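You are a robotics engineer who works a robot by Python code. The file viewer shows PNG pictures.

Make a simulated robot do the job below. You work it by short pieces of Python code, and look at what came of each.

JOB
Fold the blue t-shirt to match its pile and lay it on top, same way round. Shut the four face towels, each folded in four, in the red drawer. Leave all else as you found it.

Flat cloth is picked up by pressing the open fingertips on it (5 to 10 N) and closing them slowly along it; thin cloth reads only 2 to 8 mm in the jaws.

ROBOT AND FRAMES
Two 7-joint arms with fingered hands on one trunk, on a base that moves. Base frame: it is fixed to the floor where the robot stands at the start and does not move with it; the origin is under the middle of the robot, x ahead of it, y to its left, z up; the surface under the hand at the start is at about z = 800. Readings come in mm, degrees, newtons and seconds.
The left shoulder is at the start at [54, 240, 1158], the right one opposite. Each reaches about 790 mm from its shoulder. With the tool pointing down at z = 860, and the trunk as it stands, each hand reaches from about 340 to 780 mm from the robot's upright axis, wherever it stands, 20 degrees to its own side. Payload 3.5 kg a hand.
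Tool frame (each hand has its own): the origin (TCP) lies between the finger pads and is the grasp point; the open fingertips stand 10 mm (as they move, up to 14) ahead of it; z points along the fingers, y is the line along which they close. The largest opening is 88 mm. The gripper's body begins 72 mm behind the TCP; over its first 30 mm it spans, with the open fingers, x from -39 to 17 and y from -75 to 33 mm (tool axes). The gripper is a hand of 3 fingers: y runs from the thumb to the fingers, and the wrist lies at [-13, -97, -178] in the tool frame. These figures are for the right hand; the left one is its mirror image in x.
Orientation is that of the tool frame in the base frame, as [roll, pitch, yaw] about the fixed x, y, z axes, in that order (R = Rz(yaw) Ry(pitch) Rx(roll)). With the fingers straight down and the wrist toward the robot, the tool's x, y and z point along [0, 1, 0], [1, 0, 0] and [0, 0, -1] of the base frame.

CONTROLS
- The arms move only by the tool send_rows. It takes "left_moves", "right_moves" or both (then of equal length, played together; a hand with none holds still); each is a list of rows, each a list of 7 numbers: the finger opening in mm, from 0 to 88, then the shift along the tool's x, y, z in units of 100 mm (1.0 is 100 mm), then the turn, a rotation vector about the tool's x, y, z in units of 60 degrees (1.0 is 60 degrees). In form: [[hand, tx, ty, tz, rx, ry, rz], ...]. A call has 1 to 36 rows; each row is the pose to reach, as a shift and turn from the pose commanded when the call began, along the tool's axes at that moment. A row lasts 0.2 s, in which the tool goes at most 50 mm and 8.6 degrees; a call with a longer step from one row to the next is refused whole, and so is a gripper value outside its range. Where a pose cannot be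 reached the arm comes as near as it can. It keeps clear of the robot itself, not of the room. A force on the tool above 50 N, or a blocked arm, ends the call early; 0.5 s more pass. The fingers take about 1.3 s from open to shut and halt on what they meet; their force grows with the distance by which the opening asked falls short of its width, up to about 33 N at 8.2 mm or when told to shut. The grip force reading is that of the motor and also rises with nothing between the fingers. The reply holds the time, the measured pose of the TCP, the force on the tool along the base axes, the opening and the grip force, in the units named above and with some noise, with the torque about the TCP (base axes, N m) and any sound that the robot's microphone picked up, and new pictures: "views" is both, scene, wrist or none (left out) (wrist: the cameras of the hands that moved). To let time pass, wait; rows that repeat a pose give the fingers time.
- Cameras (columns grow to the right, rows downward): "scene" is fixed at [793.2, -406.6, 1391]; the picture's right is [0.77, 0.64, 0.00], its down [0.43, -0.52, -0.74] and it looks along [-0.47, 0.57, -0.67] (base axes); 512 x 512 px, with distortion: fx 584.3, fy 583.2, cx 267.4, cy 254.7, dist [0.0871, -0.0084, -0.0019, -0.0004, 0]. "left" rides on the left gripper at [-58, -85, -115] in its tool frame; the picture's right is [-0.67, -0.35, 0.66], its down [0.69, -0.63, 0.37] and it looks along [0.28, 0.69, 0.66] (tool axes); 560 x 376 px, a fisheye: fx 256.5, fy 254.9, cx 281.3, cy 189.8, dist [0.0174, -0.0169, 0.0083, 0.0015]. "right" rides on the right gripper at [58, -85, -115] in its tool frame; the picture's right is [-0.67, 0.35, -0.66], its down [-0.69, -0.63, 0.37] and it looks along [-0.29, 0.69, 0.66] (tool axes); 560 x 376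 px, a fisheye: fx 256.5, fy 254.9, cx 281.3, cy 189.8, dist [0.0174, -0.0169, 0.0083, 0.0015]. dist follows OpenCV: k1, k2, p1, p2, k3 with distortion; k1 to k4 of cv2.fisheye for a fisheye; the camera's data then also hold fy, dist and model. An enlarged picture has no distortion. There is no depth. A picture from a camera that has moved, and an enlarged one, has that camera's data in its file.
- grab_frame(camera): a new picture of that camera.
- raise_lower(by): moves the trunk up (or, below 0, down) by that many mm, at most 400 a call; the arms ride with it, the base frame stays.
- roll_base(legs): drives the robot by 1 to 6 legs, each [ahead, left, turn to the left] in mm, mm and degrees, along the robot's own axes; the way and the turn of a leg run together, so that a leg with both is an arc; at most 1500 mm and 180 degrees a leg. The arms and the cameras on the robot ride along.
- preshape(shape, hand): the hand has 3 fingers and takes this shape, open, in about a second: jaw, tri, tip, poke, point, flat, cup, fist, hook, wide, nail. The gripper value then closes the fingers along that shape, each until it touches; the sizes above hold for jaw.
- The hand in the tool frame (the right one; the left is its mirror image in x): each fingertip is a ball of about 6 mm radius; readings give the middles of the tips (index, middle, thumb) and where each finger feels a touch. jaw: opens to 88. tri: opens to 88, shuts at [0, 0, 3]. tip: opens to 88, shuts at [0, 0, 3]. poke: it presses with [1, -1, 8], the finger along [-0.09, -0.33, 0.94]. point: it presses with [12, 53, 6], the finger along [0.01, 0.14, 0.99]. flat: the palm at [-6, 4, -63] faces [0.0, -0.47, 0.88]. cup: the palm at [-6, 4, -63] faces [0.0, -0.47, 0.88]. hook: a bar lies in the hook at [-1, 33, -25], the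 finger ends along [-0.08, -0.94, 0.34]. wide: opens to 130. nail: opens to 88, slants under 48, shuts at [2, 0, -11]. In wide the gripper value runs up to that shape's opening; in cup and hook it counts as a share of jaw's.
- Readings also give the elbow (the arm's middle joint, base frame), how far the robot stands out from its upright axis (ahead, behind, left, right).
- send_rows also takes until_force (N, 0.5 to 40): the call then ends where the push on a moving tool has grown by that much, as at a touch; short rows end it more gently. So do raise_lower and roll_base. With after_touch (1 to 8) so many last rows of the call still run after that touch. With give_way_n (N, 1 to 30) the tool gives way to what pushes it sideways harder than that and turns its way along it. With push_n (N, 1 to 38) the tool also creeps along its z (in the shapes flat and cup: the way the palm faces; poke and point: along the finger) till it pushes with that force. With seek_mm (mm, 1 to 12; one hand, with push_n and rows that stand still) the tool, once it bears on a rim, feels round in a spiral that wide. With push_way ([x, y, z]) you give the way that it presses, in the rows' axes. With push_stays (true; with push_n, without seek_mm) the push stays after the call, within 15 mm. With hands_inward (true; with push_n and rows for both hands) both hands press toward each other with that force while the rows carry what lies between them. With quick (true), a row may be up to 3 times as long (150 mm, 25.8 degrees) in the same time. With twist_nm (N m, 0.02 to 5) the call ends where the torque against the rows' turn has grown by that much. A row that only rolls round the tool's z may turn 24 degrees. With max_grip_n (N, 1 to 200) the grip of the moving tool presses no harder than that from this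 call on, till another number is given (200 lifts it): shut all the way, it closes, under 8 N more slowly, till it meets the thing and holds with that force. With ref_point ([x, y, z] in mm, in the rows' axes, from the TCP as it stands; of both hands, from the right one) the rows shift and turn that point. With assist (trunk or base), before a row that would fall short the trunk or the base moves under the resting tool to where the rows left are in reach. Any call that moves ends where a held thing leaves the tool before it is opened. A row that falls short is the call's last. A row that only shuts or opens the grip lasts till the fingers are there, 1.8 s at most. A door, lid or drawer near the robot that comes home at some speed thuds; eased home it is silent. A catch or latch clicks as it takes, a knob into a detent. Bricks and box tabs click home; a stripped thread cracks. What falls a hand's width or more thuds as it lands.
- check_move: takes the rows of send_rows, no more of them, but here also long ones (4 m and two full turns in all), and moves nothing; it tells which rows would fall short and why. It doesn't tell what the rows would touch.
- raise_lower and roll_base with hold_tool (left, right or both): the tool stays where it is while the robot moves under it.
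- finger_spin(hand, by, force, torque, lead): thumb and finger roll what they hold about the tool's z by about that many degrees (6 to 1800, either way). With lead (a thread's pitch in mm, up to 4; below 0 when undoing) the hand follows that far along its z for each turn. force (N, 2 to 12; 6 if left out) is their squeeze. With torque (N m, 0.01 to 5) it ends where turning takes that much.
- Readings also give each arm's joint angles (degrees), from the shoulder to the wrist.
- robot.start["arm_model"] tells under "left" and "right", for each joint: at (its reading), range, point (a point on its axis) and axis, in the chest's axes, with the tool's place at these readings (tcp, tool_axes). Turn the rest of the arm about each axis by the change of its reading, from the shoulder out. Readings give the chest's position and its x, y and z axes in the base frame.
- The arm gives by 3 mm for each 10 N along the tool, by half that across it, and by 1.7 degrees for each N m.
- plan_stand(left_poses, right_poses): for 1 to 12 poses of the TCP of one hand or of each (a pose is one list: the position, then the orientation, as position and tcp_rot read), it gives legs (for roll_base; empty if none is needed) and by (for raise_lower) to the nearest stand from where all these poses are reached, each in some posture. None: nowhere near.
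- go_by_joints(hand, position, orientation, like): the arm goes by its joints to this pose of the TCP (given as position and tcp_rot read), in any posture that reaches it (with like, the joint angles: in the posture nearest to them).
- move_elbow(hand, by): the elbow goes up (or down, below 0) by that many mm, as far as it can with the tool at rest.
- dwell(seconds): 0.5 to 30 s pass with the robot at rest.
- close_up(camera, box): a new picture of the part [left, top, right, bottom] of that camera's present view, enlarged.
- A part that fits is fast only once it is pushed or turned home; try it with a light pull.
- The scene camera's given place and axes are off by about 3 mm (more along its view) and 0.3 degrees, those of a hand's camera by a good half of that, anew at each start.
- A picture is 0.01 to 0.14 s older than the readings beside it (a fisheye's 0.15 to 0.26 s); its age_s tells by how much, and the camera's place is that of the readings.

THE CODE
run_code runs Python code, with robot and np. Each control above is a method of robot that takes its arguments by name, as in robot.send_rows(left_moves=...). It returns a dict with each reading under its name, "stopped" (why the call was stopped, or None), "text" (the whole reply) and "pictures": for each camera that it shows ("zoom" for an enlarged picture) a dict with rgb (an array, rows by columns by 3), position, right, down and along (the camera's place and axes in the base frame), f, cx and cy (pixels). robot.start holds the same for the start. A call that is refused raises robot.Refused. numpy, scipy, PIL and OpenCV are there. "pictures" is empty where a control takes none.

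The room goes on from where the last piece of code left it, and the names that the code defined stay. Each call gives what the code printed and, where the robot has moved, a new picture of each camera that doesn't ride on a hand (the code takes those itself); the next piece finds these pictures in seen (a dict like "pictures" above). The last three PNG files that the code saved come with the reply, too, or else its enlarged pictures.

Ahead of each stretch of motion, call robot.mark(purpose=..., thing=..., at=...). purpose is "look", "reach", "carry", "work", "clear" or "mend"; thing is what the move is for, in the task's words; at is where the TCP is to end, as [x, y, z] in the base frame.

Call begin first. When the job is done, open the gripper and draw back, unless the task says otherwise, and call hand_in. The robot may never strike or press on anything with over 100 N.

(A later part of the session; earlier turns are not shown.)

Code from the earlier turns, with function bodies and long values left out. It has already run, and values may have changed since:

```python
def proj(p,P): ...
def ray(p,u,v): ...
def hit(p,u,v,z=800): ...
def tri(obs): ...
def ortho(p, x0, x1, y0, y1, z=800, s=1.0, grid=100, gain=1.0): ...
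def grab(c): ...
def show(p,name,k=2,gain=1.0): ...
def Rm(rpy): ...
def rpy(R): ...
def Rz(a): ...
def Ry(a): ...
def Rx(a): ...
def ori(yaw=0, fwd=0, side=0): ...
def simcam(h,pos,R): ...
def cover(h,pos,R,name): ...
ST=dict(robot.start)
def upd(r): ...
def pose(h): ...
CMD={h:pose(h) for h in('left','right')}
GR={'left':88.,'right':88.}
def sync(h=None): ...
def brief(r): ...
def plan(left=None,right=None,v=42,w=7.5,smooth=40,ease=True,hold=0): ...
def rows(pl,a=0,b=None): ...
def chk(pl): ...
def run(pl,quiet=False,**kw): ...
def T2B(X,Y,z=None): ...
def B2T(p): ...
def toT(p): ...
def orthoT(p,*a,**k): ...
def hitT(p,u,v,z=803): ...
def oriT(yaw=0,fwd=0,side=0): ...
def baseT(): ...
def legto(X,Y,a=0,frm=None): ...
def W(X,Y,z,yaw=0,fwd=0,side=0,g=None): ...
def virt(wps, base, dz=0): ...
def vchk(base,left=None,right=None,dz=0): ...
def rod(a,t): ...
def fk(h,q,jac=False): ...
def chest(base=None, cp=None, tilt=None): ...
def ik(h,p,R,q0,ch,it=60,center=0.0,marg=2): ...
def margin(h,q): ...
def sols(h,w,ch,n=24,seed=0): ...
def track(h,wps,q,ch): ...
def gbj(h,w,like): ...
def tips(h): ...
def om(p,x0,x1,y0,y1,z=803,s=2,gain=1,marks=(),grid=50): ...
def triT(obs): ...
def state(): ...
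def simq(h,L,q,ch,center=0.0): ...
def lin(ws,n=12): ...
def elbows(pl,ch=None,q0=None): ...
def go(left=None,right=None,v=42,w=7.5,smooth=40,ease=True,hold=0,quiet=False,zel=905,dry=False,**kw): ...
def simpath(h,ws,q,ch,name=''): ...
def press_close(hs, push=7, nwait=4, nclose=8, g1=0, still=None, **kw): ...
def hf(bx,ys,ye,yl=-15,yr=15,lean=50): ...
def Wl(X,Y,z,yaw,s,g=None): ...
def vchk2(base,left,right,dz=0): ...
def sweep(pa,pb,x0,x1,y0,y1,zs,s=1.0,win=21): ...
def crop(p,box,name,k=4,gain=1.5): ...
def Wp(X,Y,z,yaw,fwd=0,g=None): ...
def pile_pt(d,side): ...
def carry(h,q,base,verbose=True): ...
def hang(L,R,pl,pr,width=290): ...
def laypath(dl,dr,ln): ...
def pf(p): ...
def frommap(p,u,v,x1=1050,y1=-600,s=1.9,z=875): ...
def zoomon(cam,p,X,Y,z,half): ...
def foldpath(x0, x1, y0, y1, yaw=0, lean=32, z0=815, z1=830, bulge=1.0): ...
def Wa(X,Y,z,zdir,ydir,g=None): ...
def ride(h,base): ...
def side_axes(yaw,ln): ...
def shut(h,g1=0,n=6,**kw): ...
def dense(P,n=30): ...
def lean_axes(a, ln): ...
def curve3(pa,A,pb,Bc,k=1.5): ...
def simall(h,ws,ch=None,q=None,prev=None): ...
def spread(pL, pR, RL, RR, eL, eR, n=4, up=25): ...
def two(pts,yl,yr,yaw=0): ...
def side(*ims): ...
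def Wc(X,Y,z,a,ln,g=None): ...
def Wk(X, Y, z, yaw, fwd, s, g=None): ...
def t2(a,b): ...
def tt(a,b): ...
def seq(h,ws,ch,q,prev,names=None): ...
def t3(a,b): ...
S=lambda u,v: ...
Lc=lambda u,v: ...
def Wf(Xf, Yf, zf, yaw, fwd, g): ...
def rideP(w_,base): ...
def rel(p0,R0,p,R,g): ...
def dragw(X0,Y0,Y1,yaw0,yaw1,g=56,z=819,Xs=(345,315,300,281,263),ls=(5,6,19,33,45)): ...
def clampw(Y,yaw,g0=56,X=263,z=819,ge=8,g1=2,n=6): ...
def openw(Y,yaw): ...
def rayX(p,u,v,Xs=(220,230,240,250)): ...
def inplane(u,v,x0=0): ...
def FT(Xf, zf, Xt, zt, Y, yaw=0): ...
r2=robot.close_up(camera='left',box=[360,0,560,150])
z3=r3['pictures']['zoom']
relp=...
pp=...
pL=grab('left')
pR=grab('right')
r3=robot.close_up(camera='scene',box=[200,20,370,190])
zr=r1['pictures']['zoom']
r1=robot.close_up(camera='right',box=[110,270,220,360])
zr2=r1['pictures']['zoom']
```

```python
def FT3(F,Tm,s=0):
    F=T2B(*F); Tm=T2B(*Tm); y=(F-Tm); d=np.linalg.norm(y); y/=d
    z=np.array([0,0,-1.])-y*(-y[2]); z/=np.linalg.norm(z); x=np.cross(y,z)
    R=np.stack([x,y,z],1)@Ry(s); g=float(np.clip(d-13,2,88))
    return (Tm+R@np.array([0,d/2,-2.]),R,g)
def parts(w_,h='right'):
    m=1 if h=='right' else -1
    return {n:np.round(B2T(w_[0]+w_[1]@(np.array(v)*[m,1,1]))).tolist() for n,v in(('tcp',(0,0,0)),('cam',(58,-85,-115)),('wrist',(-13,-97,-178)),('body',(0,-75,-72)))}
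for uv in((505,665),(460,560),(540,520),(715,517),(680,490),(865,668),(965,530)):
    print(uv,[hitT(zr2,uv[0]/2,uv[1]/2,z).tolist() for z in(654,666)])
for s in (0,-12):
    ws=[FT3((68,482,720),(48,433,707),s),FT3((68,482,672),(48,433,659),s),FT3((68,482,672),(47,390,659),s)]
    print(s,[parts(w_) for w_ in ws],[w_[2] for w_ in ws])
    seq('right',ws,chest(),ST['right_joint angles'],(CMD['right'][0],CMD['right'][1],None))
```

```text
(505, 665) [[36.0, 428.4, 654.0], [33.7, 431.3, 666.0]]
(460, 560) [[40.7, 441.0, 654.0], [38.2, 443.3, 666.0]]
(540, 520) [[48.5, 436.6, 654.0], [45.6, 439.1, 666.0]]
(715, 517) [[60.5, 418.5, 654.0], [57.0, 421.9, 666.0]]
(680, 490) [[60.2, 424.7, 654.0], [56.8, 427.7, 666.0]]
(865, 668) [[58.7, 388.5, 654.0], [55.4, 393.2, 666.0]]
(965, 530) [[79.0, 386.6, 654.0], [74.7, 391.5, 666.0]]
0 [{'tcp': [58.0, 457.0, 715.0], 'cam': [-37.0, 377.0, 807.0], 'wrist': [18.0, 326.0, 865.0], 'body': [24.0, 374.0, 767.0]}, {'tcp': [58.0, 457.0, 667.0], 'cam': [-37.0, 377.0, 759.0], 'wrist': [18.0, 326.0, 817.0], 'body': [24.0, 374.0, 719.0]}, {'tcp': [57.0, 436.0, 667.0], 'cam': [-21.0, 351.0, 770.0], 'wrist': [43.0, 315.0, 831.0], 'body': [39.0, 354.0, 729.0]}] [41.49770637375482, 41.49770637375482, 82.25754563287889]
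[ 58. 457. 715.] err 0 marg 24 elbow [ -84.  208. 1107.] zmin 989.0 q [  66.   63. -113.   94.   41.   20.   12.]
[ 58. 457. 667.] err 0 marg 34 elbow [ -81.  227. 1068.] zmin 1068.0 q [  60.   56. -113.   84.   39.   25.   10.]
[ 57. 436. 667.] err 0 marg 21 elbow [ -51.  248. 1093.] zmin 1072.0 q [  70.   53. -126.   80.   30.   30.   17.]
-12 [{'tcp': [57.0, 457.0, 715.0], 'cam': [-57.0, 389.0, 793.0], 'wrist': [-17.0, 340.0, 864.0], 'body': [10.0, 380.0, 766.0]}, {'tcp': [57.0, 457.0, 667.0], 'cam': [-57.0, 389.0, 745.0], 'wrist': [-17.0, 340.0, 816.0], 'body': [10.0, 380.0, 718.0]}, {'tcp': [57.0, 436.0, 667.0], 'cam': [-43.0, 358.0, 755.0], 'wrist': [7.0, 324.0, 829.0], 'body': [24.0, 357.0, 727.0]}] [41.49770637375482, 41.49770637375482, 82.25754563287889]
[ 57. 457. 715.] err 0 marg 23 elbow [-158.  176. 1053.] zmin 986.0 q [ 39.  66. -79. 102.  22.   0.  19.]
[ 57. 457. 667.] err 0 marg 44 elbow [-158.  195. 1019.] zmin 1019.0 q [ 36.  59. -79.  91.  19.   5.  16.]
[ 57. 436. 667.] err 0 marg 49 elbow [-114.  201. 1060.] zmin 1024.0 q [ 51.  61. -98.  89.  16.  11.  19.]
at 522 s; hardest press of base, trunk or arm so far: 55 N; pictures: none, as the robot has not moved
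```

```python
for s in (8,12):
    ws=[FT3((68,480,720),(46,431,707),s),FT3((68,480,672),(46,431,659),s),FT3((68,480,672),(46,389,659),s)]
    print(s,[parts(w_) for w_ in ws],[w_[2] for w_ in ws])
    seq('right',ws,chest(),ST['right_joint angles'],(CMD['right'][0],CMD['right'][1],None))
    go(None,ws,dry=True)
# left hand aside to watch
for w_ in (W(90,760,850,-20,10),W(90,720,830,-20,10)): seq('left',[w_],chest(),ST['left_joint angles'],(CMD['left'][0],CMD['left'][1],None))
```

```text
8 [{'tcp': [57.0, 455.0, 715.0], 'cam': [-26.0, 370.0, 814.0], 'wrist': [36.0, 316.0, 862.0], 'body': [29.0, 369.0, 767.0]}, {'tcp': [57.0, 455.0, 667.0], 'cam': [-26.0, 370.0, 766.0], 'wrist': [36.0, 316.0, 814.0], 'body': [29.0, 369.0, 719.0]}, {'tcp': [57.0, 434.0, 667.0], 'cam': [-7.0, 346.0, 777.0], 'wrist': [66.0, 309.0, 827.0], 'body': [47.0, 350.0, 728.0]}] [42.26300751859244, 42.26300751859244, 81.51983918733679]
[ 57. 455. 715.] err 0 marg 17 elbow [ -50.  239. 1125.] zmin 991.0 q [  76.   57. -130.   89.   43.   34.   16.]
[ 57. 455. 667.] err 0 marg 17 elbow [ -49.  257. 1082.] zmin 1082.0 q [  69.   50. -129.   78.   42.   38.   15.]
[ 57. 434. 667.] err 0 marg 8 elbow [ -28.  282. 1098.] zmin 1085.0 q [  76.   45. -139.   73.   32.   44.   22.]
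every row is in reach 14 rows
  right {'zmin': None, 'last': array([ -27.,  283., 1098.]), 'err': 0, 'marg': 8, 'wrist': 819, 'q': array([  76.,   45., -139.,   73.,   32.,   44.,   22.])}
12 [{'tcp': [57.0, 455.0, 715.0], 'cam': [-19.0, 366.0, 816.0], 'wrist': [47.0, 312.0, 859.0], 'body': [34.0, 367.0, 766.0]}, {'tcp': [57.0, 455.0, 667.0], 'cam': [-19.0, 366.0, 768.0], 'wrist': [47.0, 312.0, 811.0], 'body': [34.0, 367.0, 718.0]}, {'tcp': [57.0, 434.0, 667.0], 'cam': [2.0, 343.0, 779.0], 'wrist': [78.0, 306.0, 824.0], 'body': [52.0, 349.0, 727.0]}] [42.26300751859244, 42.26300751859244, 81.51983918733679]
[ 57. 455. 715.] err 0 marg 14 elbow [ -41.  251. 1126.] zmin 992.0 q [  78.   54. -133.   85.   39.   39.   22.]
[ 57. 455. 667.] err 0 marg 14 elbow [ -42.  268. 1081.] zmin 1081.0 q [  70.   48. -132.   74.   38.   44.   21.]
[ 57. 434. 667.] err 0 marg 6 elbow [ -24.  292. 1093.] zmin 1083.0 q [  76.   43. -141.   69.   28.   49.   27.]
every row is in reach 14 rows
  right {'zmin': None, 'last': array([ -24.,  292., 1093.]), 'err': 0, 'marg': 6, 'wrist': 816, 'q': array([  76.,   43., -141.,   69.,   27.,   49.,   27.])}
[ 90. 760. 850.] err 0 marg 19 elbow [-149. 1069.  959.] zmin 914.0 q [ 32.  41. -47. 125.  38. -85.  74.]
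[ 90. 720. 830.] err 0 marg 24 elbow [-138. 1035.  942.] zmin 913.0 q [ 34.  34. -52. 120.  32. -87.  77.]
at 522 s; hardest press of base, trunk or arm so far: 55 N; pictures: scene
```

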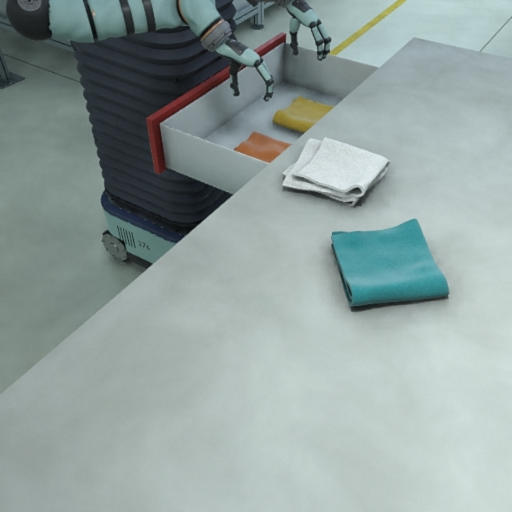

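```python
w0=FT3((69,481,745),(46,431,735),9); w1=FT3((69,481,700),(46,431,690),9)
robot.mark(purpose='mend',thing='orange face towel (pull out the pleat)',at=w1[0].tolist())
r=go(None,[w0,w1],v=30,smooth=15)
pR2=grab('right'); show(pR2,'a.png',2,1.5)
r1=robot.close_up(camera='right',box=[130,200,310,376]); zr3=r1['pictures']['zoom']; show(zr3,'b.png',2,1.8)
r2=robot.close_up(camera='left',box=[400,20,560,220]); zl3=r2['pictures']['zoom']; show(zl3,'c.png',2,1.4)
print(tips('right'))
```

```text
t=525.1 stop=None
 L p=[18.2, 682.5, 805.3] rot=[171.8, 0.0, 89.4] F=[-0.7, 1.4, 1.1] open=60.0 gf=0.1
 R p=[5.4, 458.7, 696.9] rot=[169.7, -8.9, 163.1] F=[-2.2, 2.1, -1.0] open=42.2 gf=0.0
 right joints allow a turn about the tool's z of: [20.0, -210.0]
 hardest press of base, trunk or arm so far: 55 N
 stops so far: 2
[array([ 63.8, 482.2, 698.5]), array([ 77.3, 476.9, 697.6]), array([ 46.1, 430.3, 690.3])]
at 525 s; hardest press of base, trunk or arm so far: 55 N; pictures: scene, a.png, b.png, c.png
```

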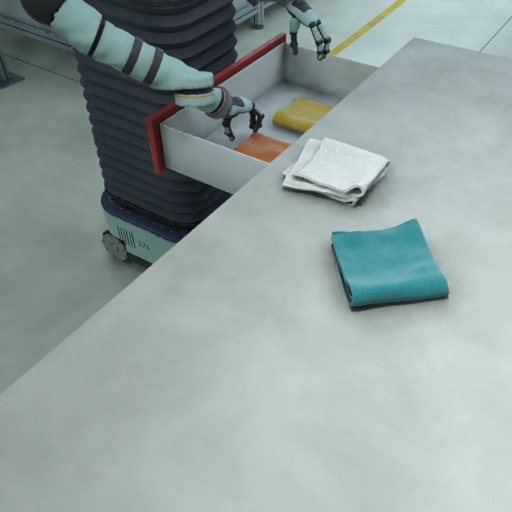

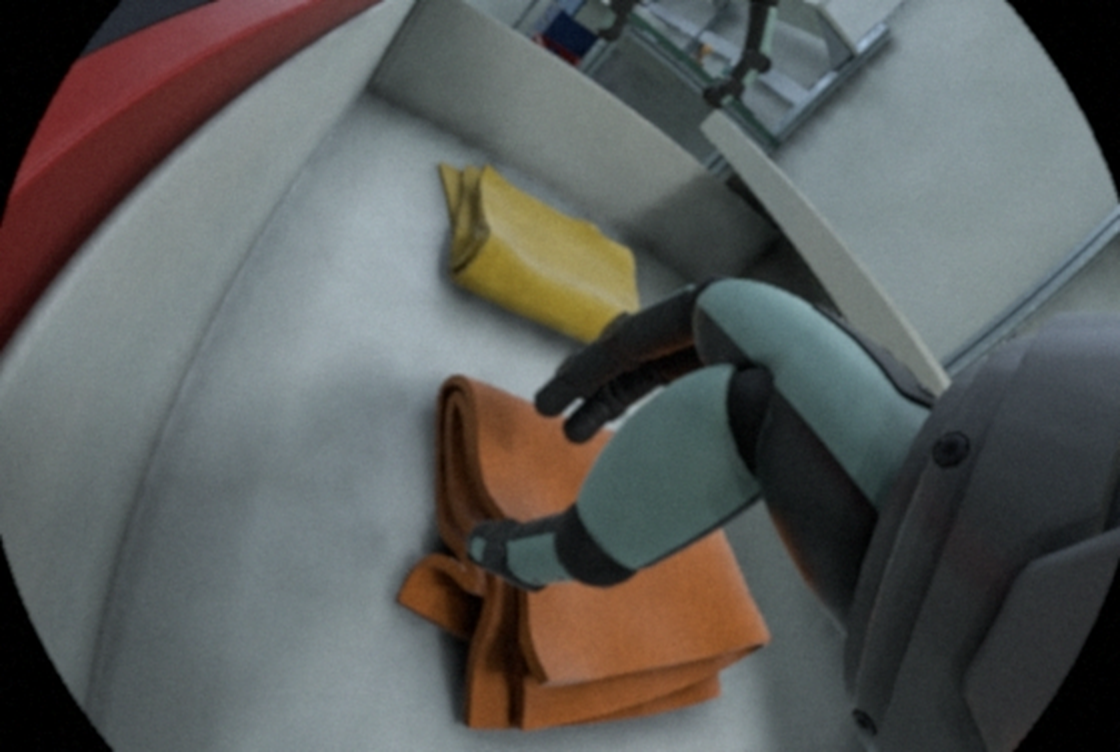

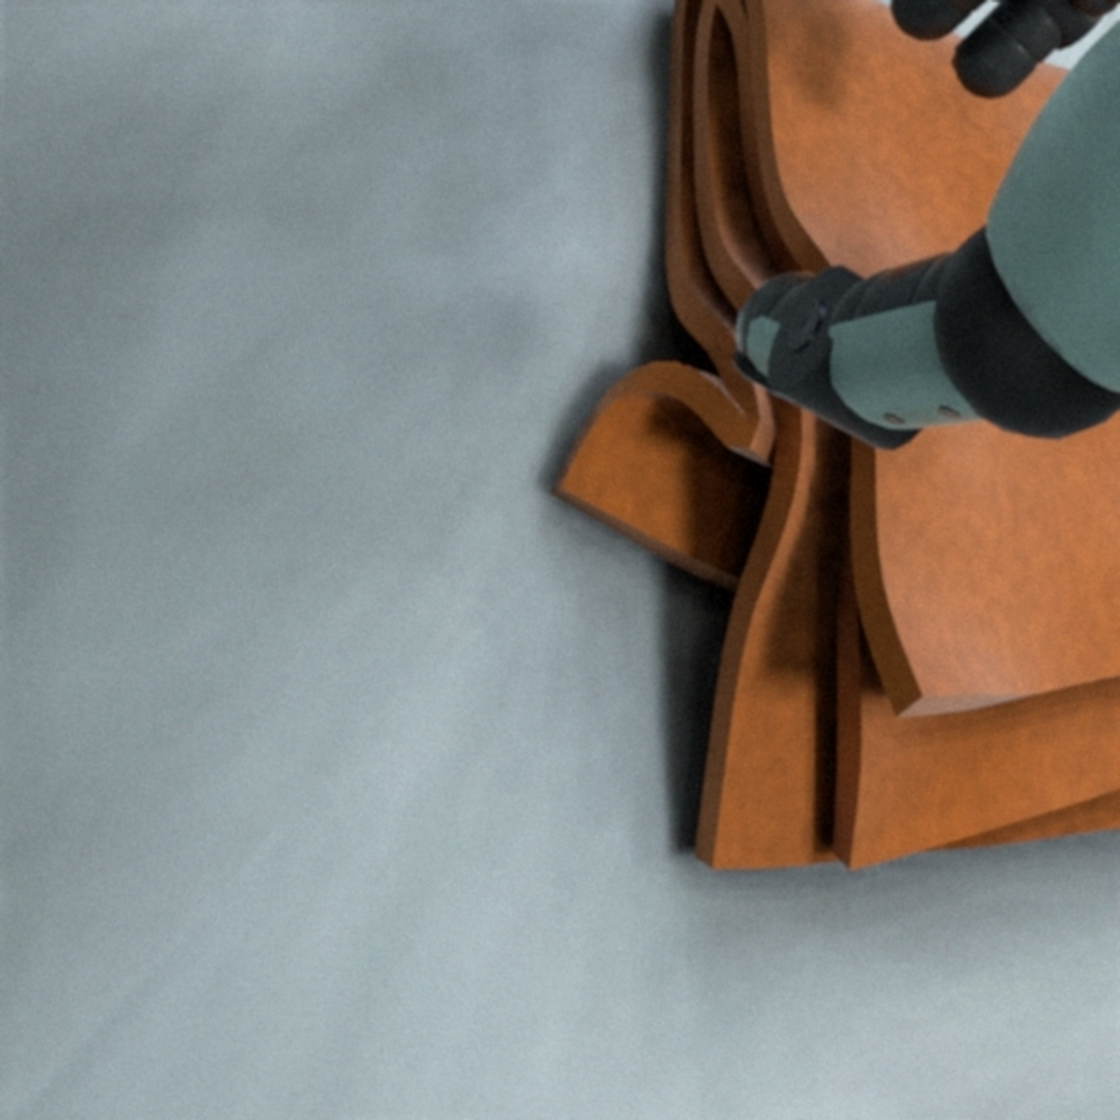

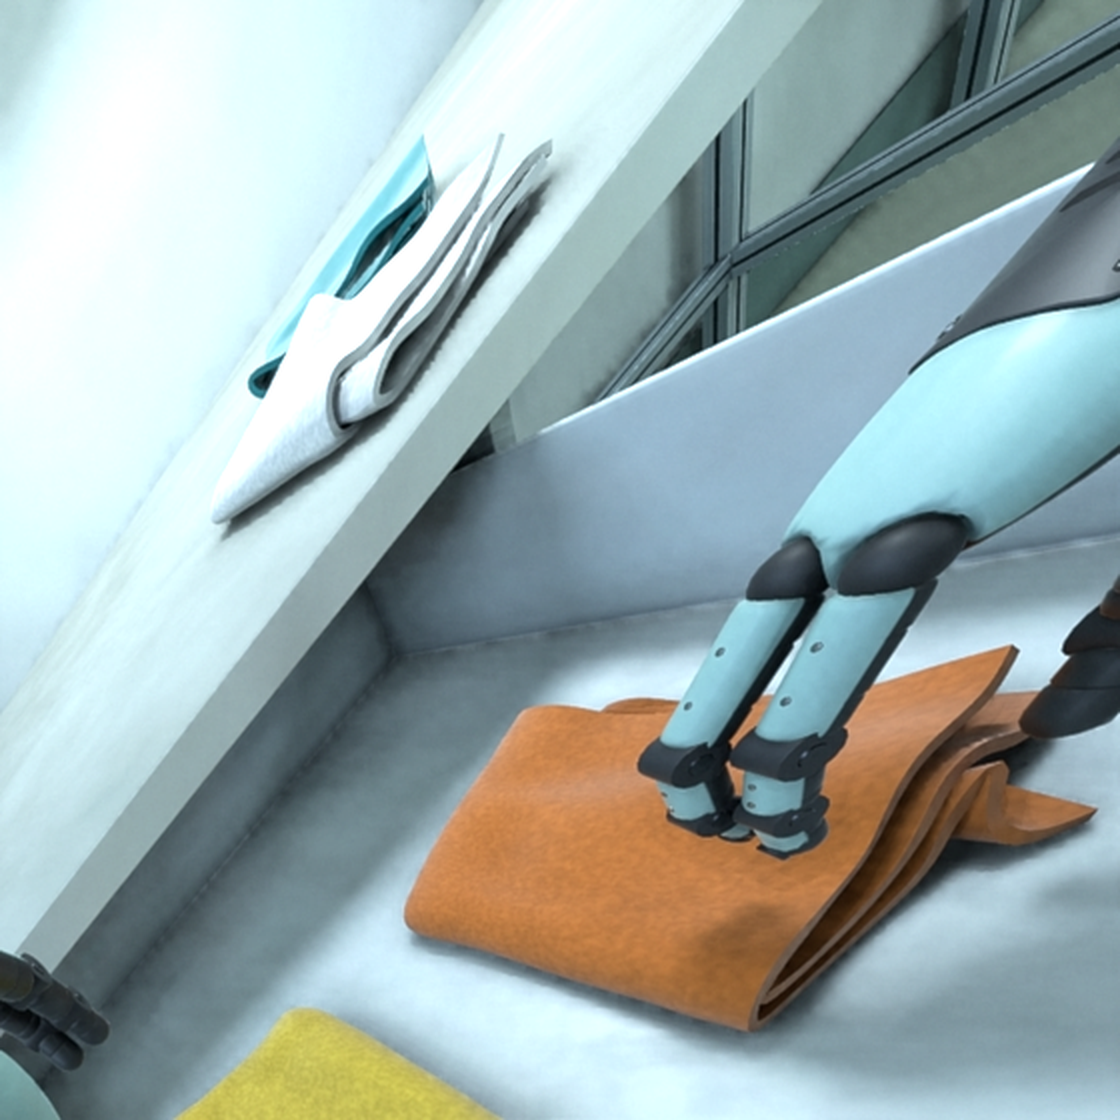

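```python
print('tab corner',triT([(zr2,505/2,665/2),(zr3,556/2,490/2),(zl3,1098/2,811/2)]),triT([(zr2,505/2,665/2),(zr3,556/2,490/2)]))
print('pleat bend',triT([(zr2,685/2,485/2),(zr3,765/2,450/2),(zl3,998/2,763/2)]))
print('L2 corner',triT([(zr2,868/2,666/2),(zr3,708/2,865/2)]),'L4 corner',triT([(zr2,965/2,520/2),(zr3,915/2,703/2),(zl3,1015/2,647/2)]))
for uv in((556,490),(610,400),(660,400),(735,585),(650,480)): print(uv,[hitT(zr3,uv[0]/2,uv[1]/2,z).tolist() for z in(650,655)])
```

```text
tab corner (array([ 34. , 425.1, 651.2]), [3.6, 2.9, 2.1]) (array([ 36.3, 426.3, 642.4]), [2.0, 2.0])
pleat bend (array([ 53.5, 426.3, 670.4]), [3.7, 2.4, 2.2])
L2 corner (array([ 60.8, 384.7, 642.7]), [1.6, 1.6]) L4 corner (array([ 67.7, 396.4, 681.6]), [3.1, 3.1, 2.6])
(556, 490) [[31.6, 424.2, 650.0], [29.8, 422.7, 655.0]]
(610, 400) [[37.6, 436.7, 650.0], [35.6, 434.7, 655.0]]
(660, 400) [[45.0, 437.7, 650.0], [42.8, 435.6, 655.0]]
(735, 585) [[57.9, 414.4, 650.0], [55.2, 413.2, 655.0]]
(650, 480) [[44.4, 426.7, 650.0], [42.2, 425.0, 655.0]]
at 525 s; hardest press of base, trunk or arm so far: 55 N; pictures: none, as the robot has not moved
```

```python
pp={'right':[FT3((69,479,z+11),(44,428,z),9) for z in (682,674,668,664,661,659,657,655,653)]}
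for i_ in range(len(pp['right'])): pp['right'][i_]=(pp['right'][i_][0],pp['right'][i_][1],GR['right'])
r=run(pp,until_force=5)
print(tips('right'),ST.get('right_touch'))
r1=robot.close_up(camera='right',box=[130,170,330,370]); show(r1['pictures']['zoom'],'b.png',2,1.8)
```

```text
t=527.7 stop=None
 L p=[18.1, 682.7, 805.2] rot=[171.8, 0.0, 89.4] F=[0.4, 0.5, -1.1] open=60.0 gf=0.1
 R p=[4.7, 456.8, 661.5] rot=[168.9, -9.0, 162.2] F=[1.0, -3.2, 3.2] open=42.5 gf=0.1
 right joints allow a turn about the tool's z of: [20.0, -210.0]
 hardest press of base, trunk or arm so far: 55 N
 stops so far: 2
[array([ 63.4, 480.2, 663.4]), array([ 76.2, 474.9, 662.1]), array([ 44.7, 428.8, 654.5])] [[4.2, 5.3, -3.1], [-9.1, 3.8, -1.3], [1.1, -5.5, -2.6]]
at 528 s; hardest press of base, trunk or arm so far: 55 N; pictures: scene, b.png
```

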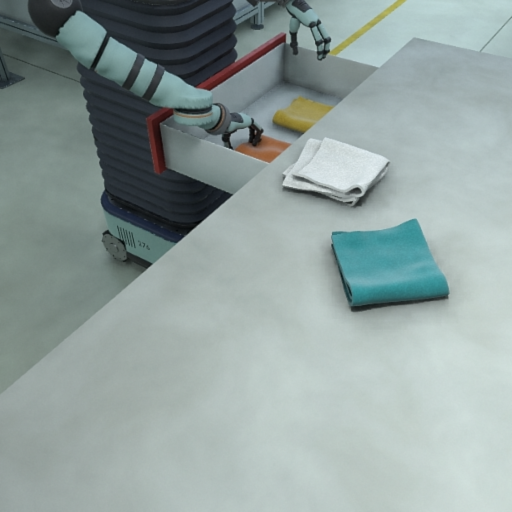

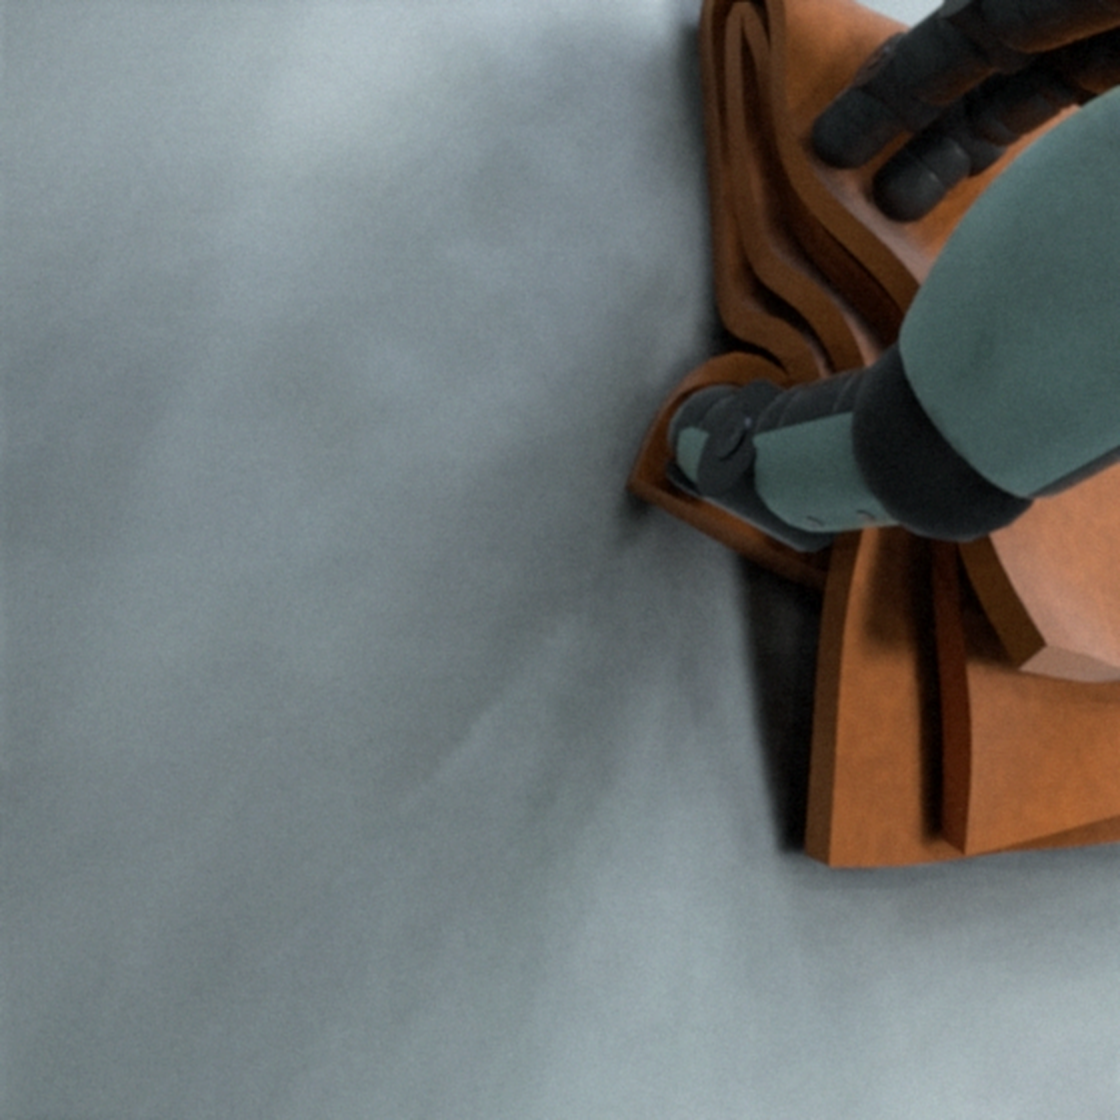

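```python
pp={'right':[FT3((69,479,664),(44+3*t,428-44*t,653),9) for t in np.linspace(0,1,8)[1:]]}
print(chk(pp),[round(x[2]) for x in pp['right']])
r=run(pp)
print(tips('right'))
r1=robot.close_up(camera='right',box=[130,170,330,370]); show(r1['pictures']['zoom'],'b.png',2,1.8)
r2=robot.close_up(camera='left',box=[420,40,560,200]); zl3=r2['pictures']['zoom']; show(zl3,'c.png',2,1.4)
```

```text
every row is in reach [50, 56, 62, 67, 73, 79, 85]
t=529.5 stop=None
 L p=[18.3, 682.7, 805.1] rot=[171.8, 0.0, 89.4] F=[-1.0, -0.2, -0.6] open=60.0 gf=0.0
 R p=[9.2, 435.5, 660.9] rot=[173.2, -8.9, 174.3] F=[0.2, -2.6, -1.0] open=86.4 gf=0.0
 right joints allow a turn about the tool's z of: [30.0, -190.0]
 hardest press of base, trunk or arm so far: 55 N
 stops so far: 2
[array([ 64. , 478.6, 664.4]), array([ 78.8, 482.2, 662.6]), array([ 48.1, 384.1, 653.8])]
at 529 s; hardest press of base, trunk or arm so far: 55 N; pictures: scene, b.png, c.png
```

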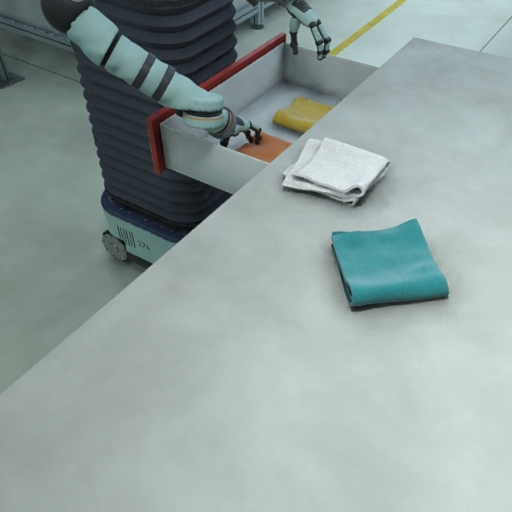

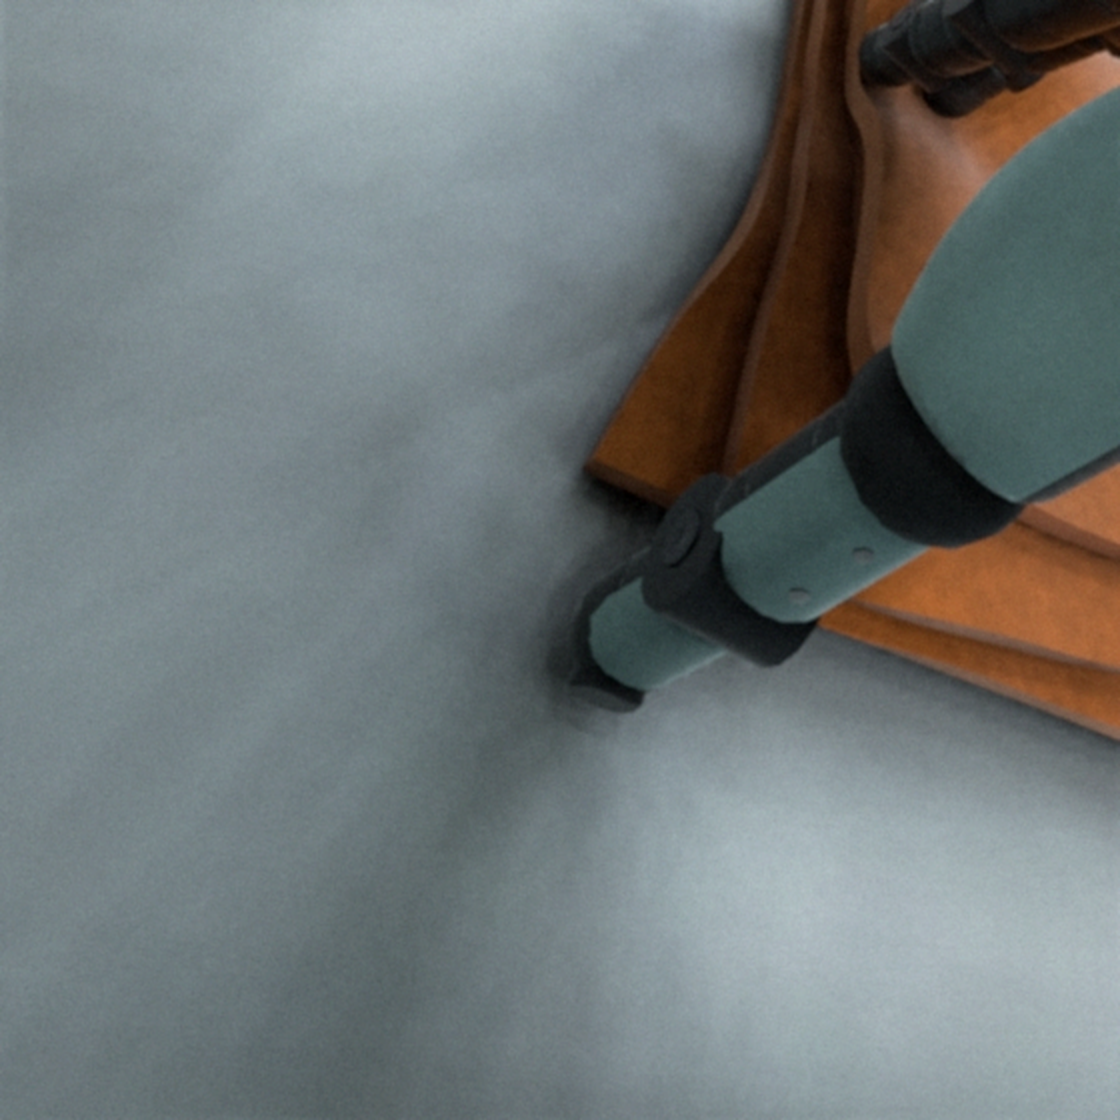

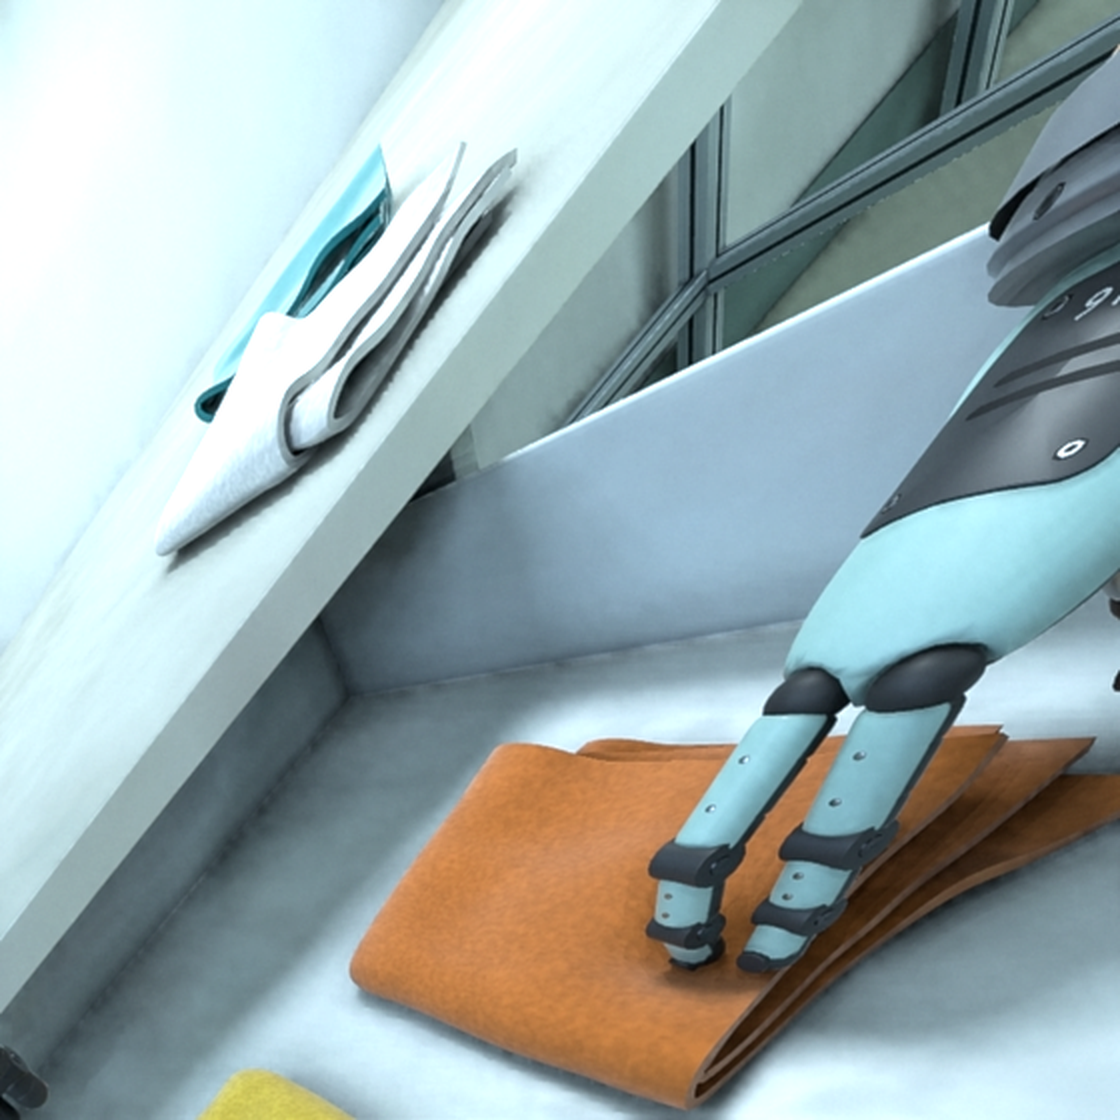

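```python
robot.mark(purpose='reach',thing='white face towel',at=T2B(150,385,855).tolist())
p0,R0=CMD['right']
RW=[(p0+[0,0,45],R0,84),W(80,425,790,45,8,g=70),W(150,385,855,4,8,g=60)]
LW=[W(95,690,815,-8,8),W(105,770,850,-12,8),W(130,880,890,-16,8)]
go(LW,RW,dry=True)
r=go(LW,RW,smooth=25)
pL=grab('left'); pR=grab('right'); show(pL,'a.png',2,1.1); show(pR,'b.png',2,1.5)
side(om(pR,-20,280,320,580,z=658,s=2.2,gain=1.6),om(pR,230,530,150,410,z=810,s=2.2,gain=1.3)).save('c.png')
```

```text
every row is in reach 13 rows
  left {'zmin': None, 'last': array([-173., 1138., 1018.]), 'err': 0, 'marg': 20, 'wrist': 972, 'q': array([ 29.,  58., -32., 123.,  55., -76.,  63.])}
  right {'zmin': None, 'last': array([-175.,  166., 1056.]), 'err': 0, 'marg': 27, 'wrist': 842, 'q': array([ 32.,  67., -42., 116.,  46., -65.,  76.])}
t=533.2 stop=None
 L p=[30.2, 889.8, 890.1] rot=[172.0, 0.2, 80.7] F=[0.1, 0.1, -0.2] open=60.0 gf=0.1
 R p=[105.1, 400.3, 855.0] rot=[171.9, 0.2, 100.5] F=[1.3, -1.1, 1.6] open=59.8 gf=0.1
 left joints allow a turn about the tool's z of: [280.0, -100.0]
 right joints allow a turn about the tool's z of: [130.0, -30.0]
 hardest press of base, trunk or arm so far: 55 N
 stops so far: 2
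at 533 s; hardest press of base, trunk or arm so far: 55 N; pictures: scene, a.png, b.png, c.png
```

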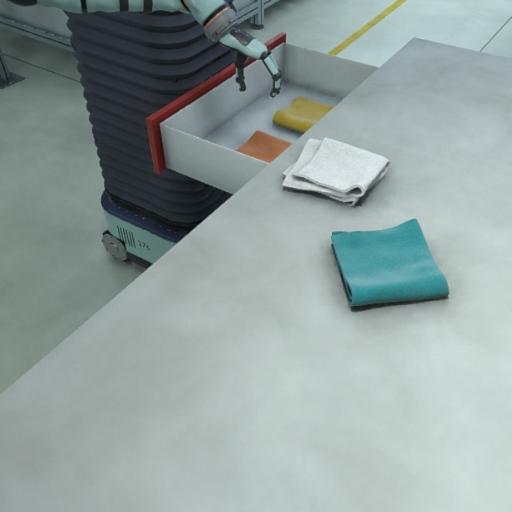

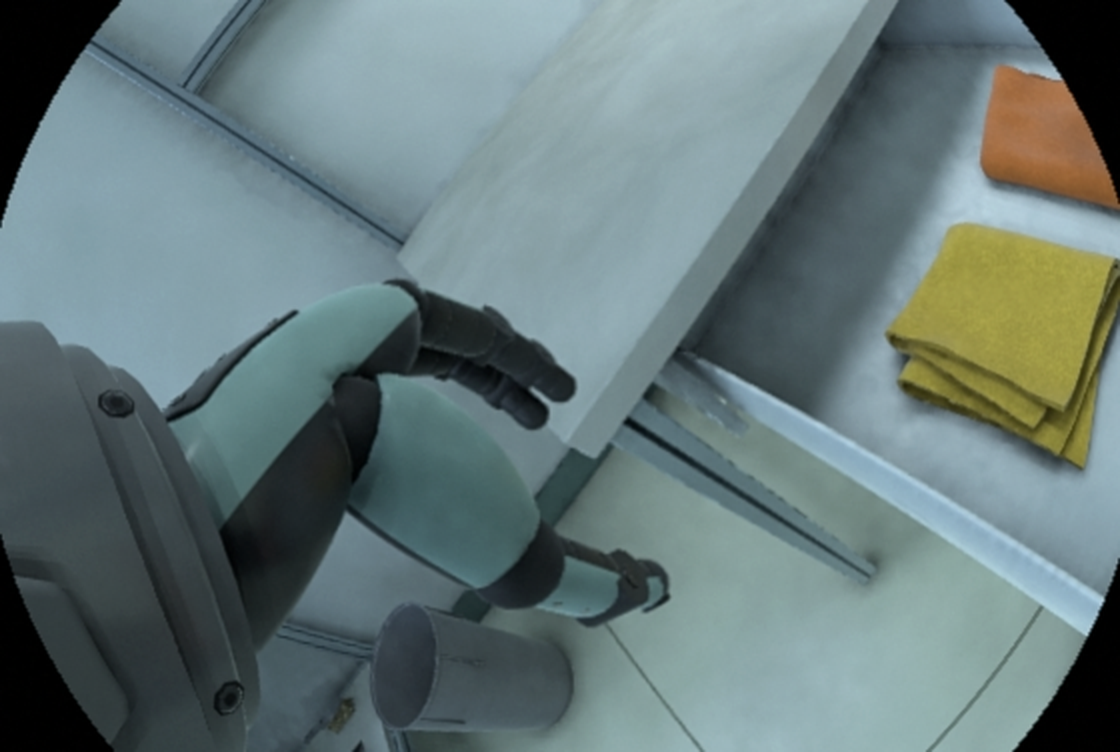

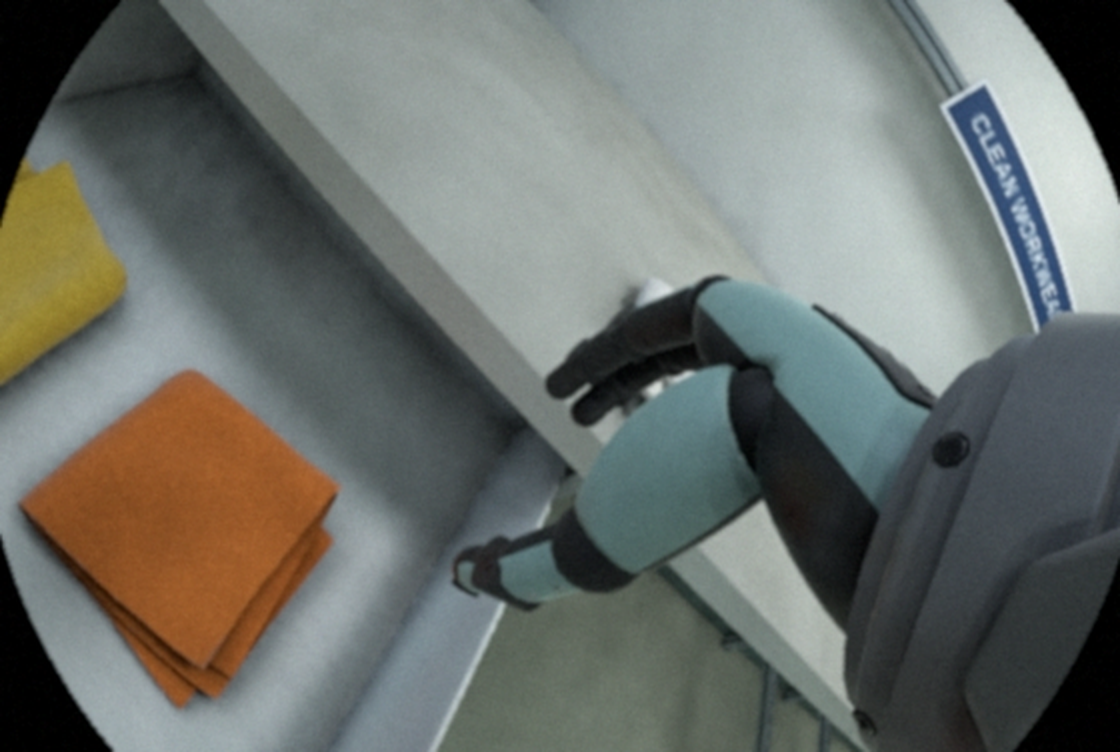

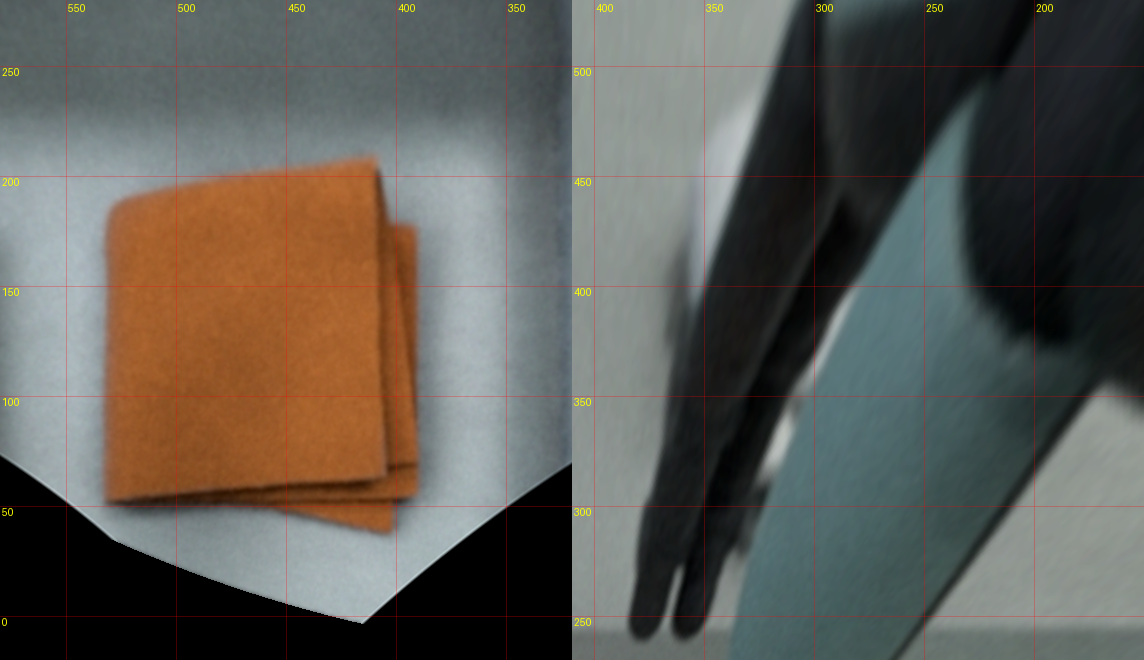

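```python
def Wt(Xt,Yt,zt,yaw,fwd,g):
    p_,R_,_=W(Xt,Yt,zt,yaw,fwd); return (p_-R_@np.array([0,-(g/2+6.5),2.]),R_,g)
robot.mark(purpose='reach',thing='white face towel',at=Wt(372,330,820,0,28,40)[0].tolist())
RW=[Wt(270,335,872,0,22,44),Wt(368,330,866,0,28,40)]
r=go(None,RW,smooth=30)
pR=grab('right'); pS=grab('scene'); show(pR,'b.png',2,1.3)
side(om(pR,230,530,150,410,z=812,s=2.2,gain=1.3),om(pS,230,530,150,410,z=812,s=2.2)).save('c.png')
```

```text
t=535.0 stop=None
 L p=[30.1, 889.9, 890.2] rot=[172.0, 0.2, 80.7] F=[-0.5, -0.6, -0.1] open=60.0 gf=0.0
 R p=[350.5, 371.5, 880.0] rot=[152.1, -0.1, 96.6] F=[0.4, -2.0, 3.0] open=39.6 gf=0.0
 right joints allow a turn about the tool's z of: [80.0, -10.0]
 hardest press of base, trunk or arm so far: 55 N
 stops so far: 2
at 535 s; hardest press of base, trunk or arm so far: 55 N; pictures: scene, b.png, c.png
```

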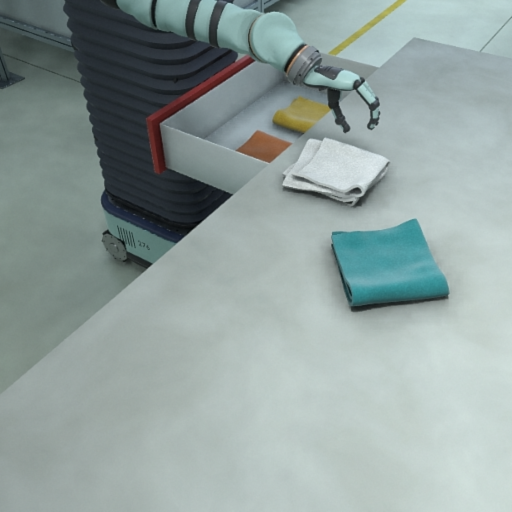

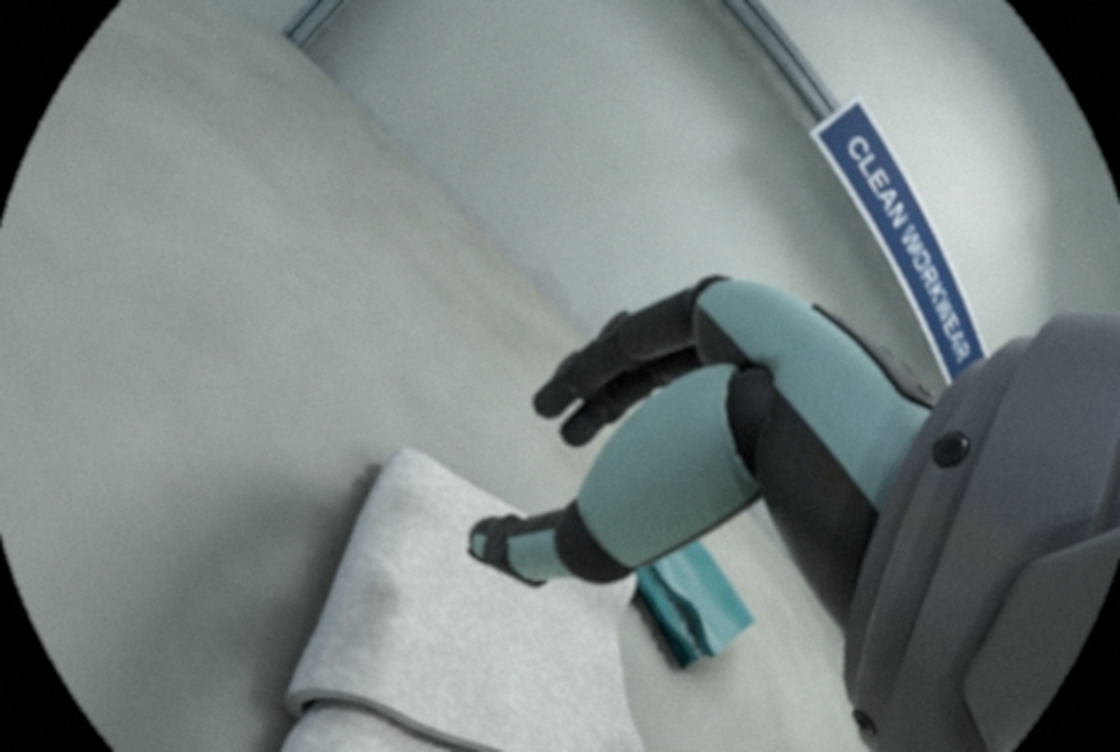

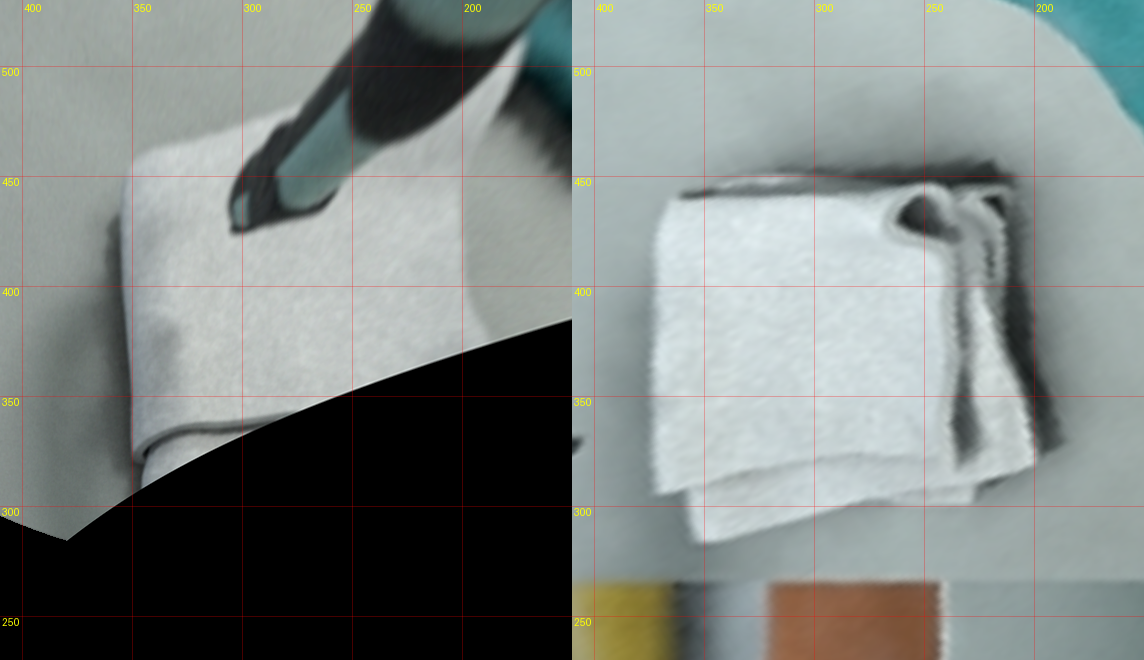

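```python
robot.mark(purpose='work',thing='white face towel (turn its spine to the edge)',at=Wt(299,186,820,0,28,40)[0].tolist())
C=np.array([406.,220.]); r0=np.array([-34.,107.])
L_=[Wt(371,328,z,0,28,40) for z in (852,838,828,822,820)]
for a in np.concatenate([[3],np.linspace(10,85,9),[90]]):
    q_=C+Rz(a)[:2,:2]@r0; L_.append(Wt(q_[0],q_[1],820,0,28,40))
pp={'right':L_}; print(chk(pp),elbows(pp)); r=run(pp)
pR=grab('right'); pS=grab('scene'); show(pR,'b.png',2,1.3); print(tips('right'))
side(om(pR,200,500,70,330,z=812,s=2.2,gain=1.3),om(pS,200,500,70,330,z=812,s=2.2)).save('c.png')
```

```text
every row is in reach {'right': {'zmin': None, 'last': array([-105.,  204., 1070.]), 'err': 0, 'marg': 42, 'wrist': 946, 'q': array([ 50.,  61., -62.,  52.,  38.,   1.,  48.])}}
t=538.6 stop=None
 L p=[30.1, 889.6, 890.2] rot=[172.0, 0.2, 80.7] F=[0.3, -0.6, -0.7] open=60.0 gf=0.0
 R p=[298.5, 220.0, 834.1] rot=[152.0, -0.2, 96.5] F=[-0.6, -1.4, 3.6] open=39.4 gf=0.2
 right joints allow a turn about the tool's z of: [110.0, -30.0]
 hardest press of base, trunk or arm so far: 55 N
 stops so far: 2
[array([345.6, 189. , 844. ]), array([345.8, 175.9, 843.6]), array([299.1, 184.9, 819. ])]
at 539 s; hardest press of base, trunk or arm so far: 55 N; pictures: scene, b.png, c.png
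```

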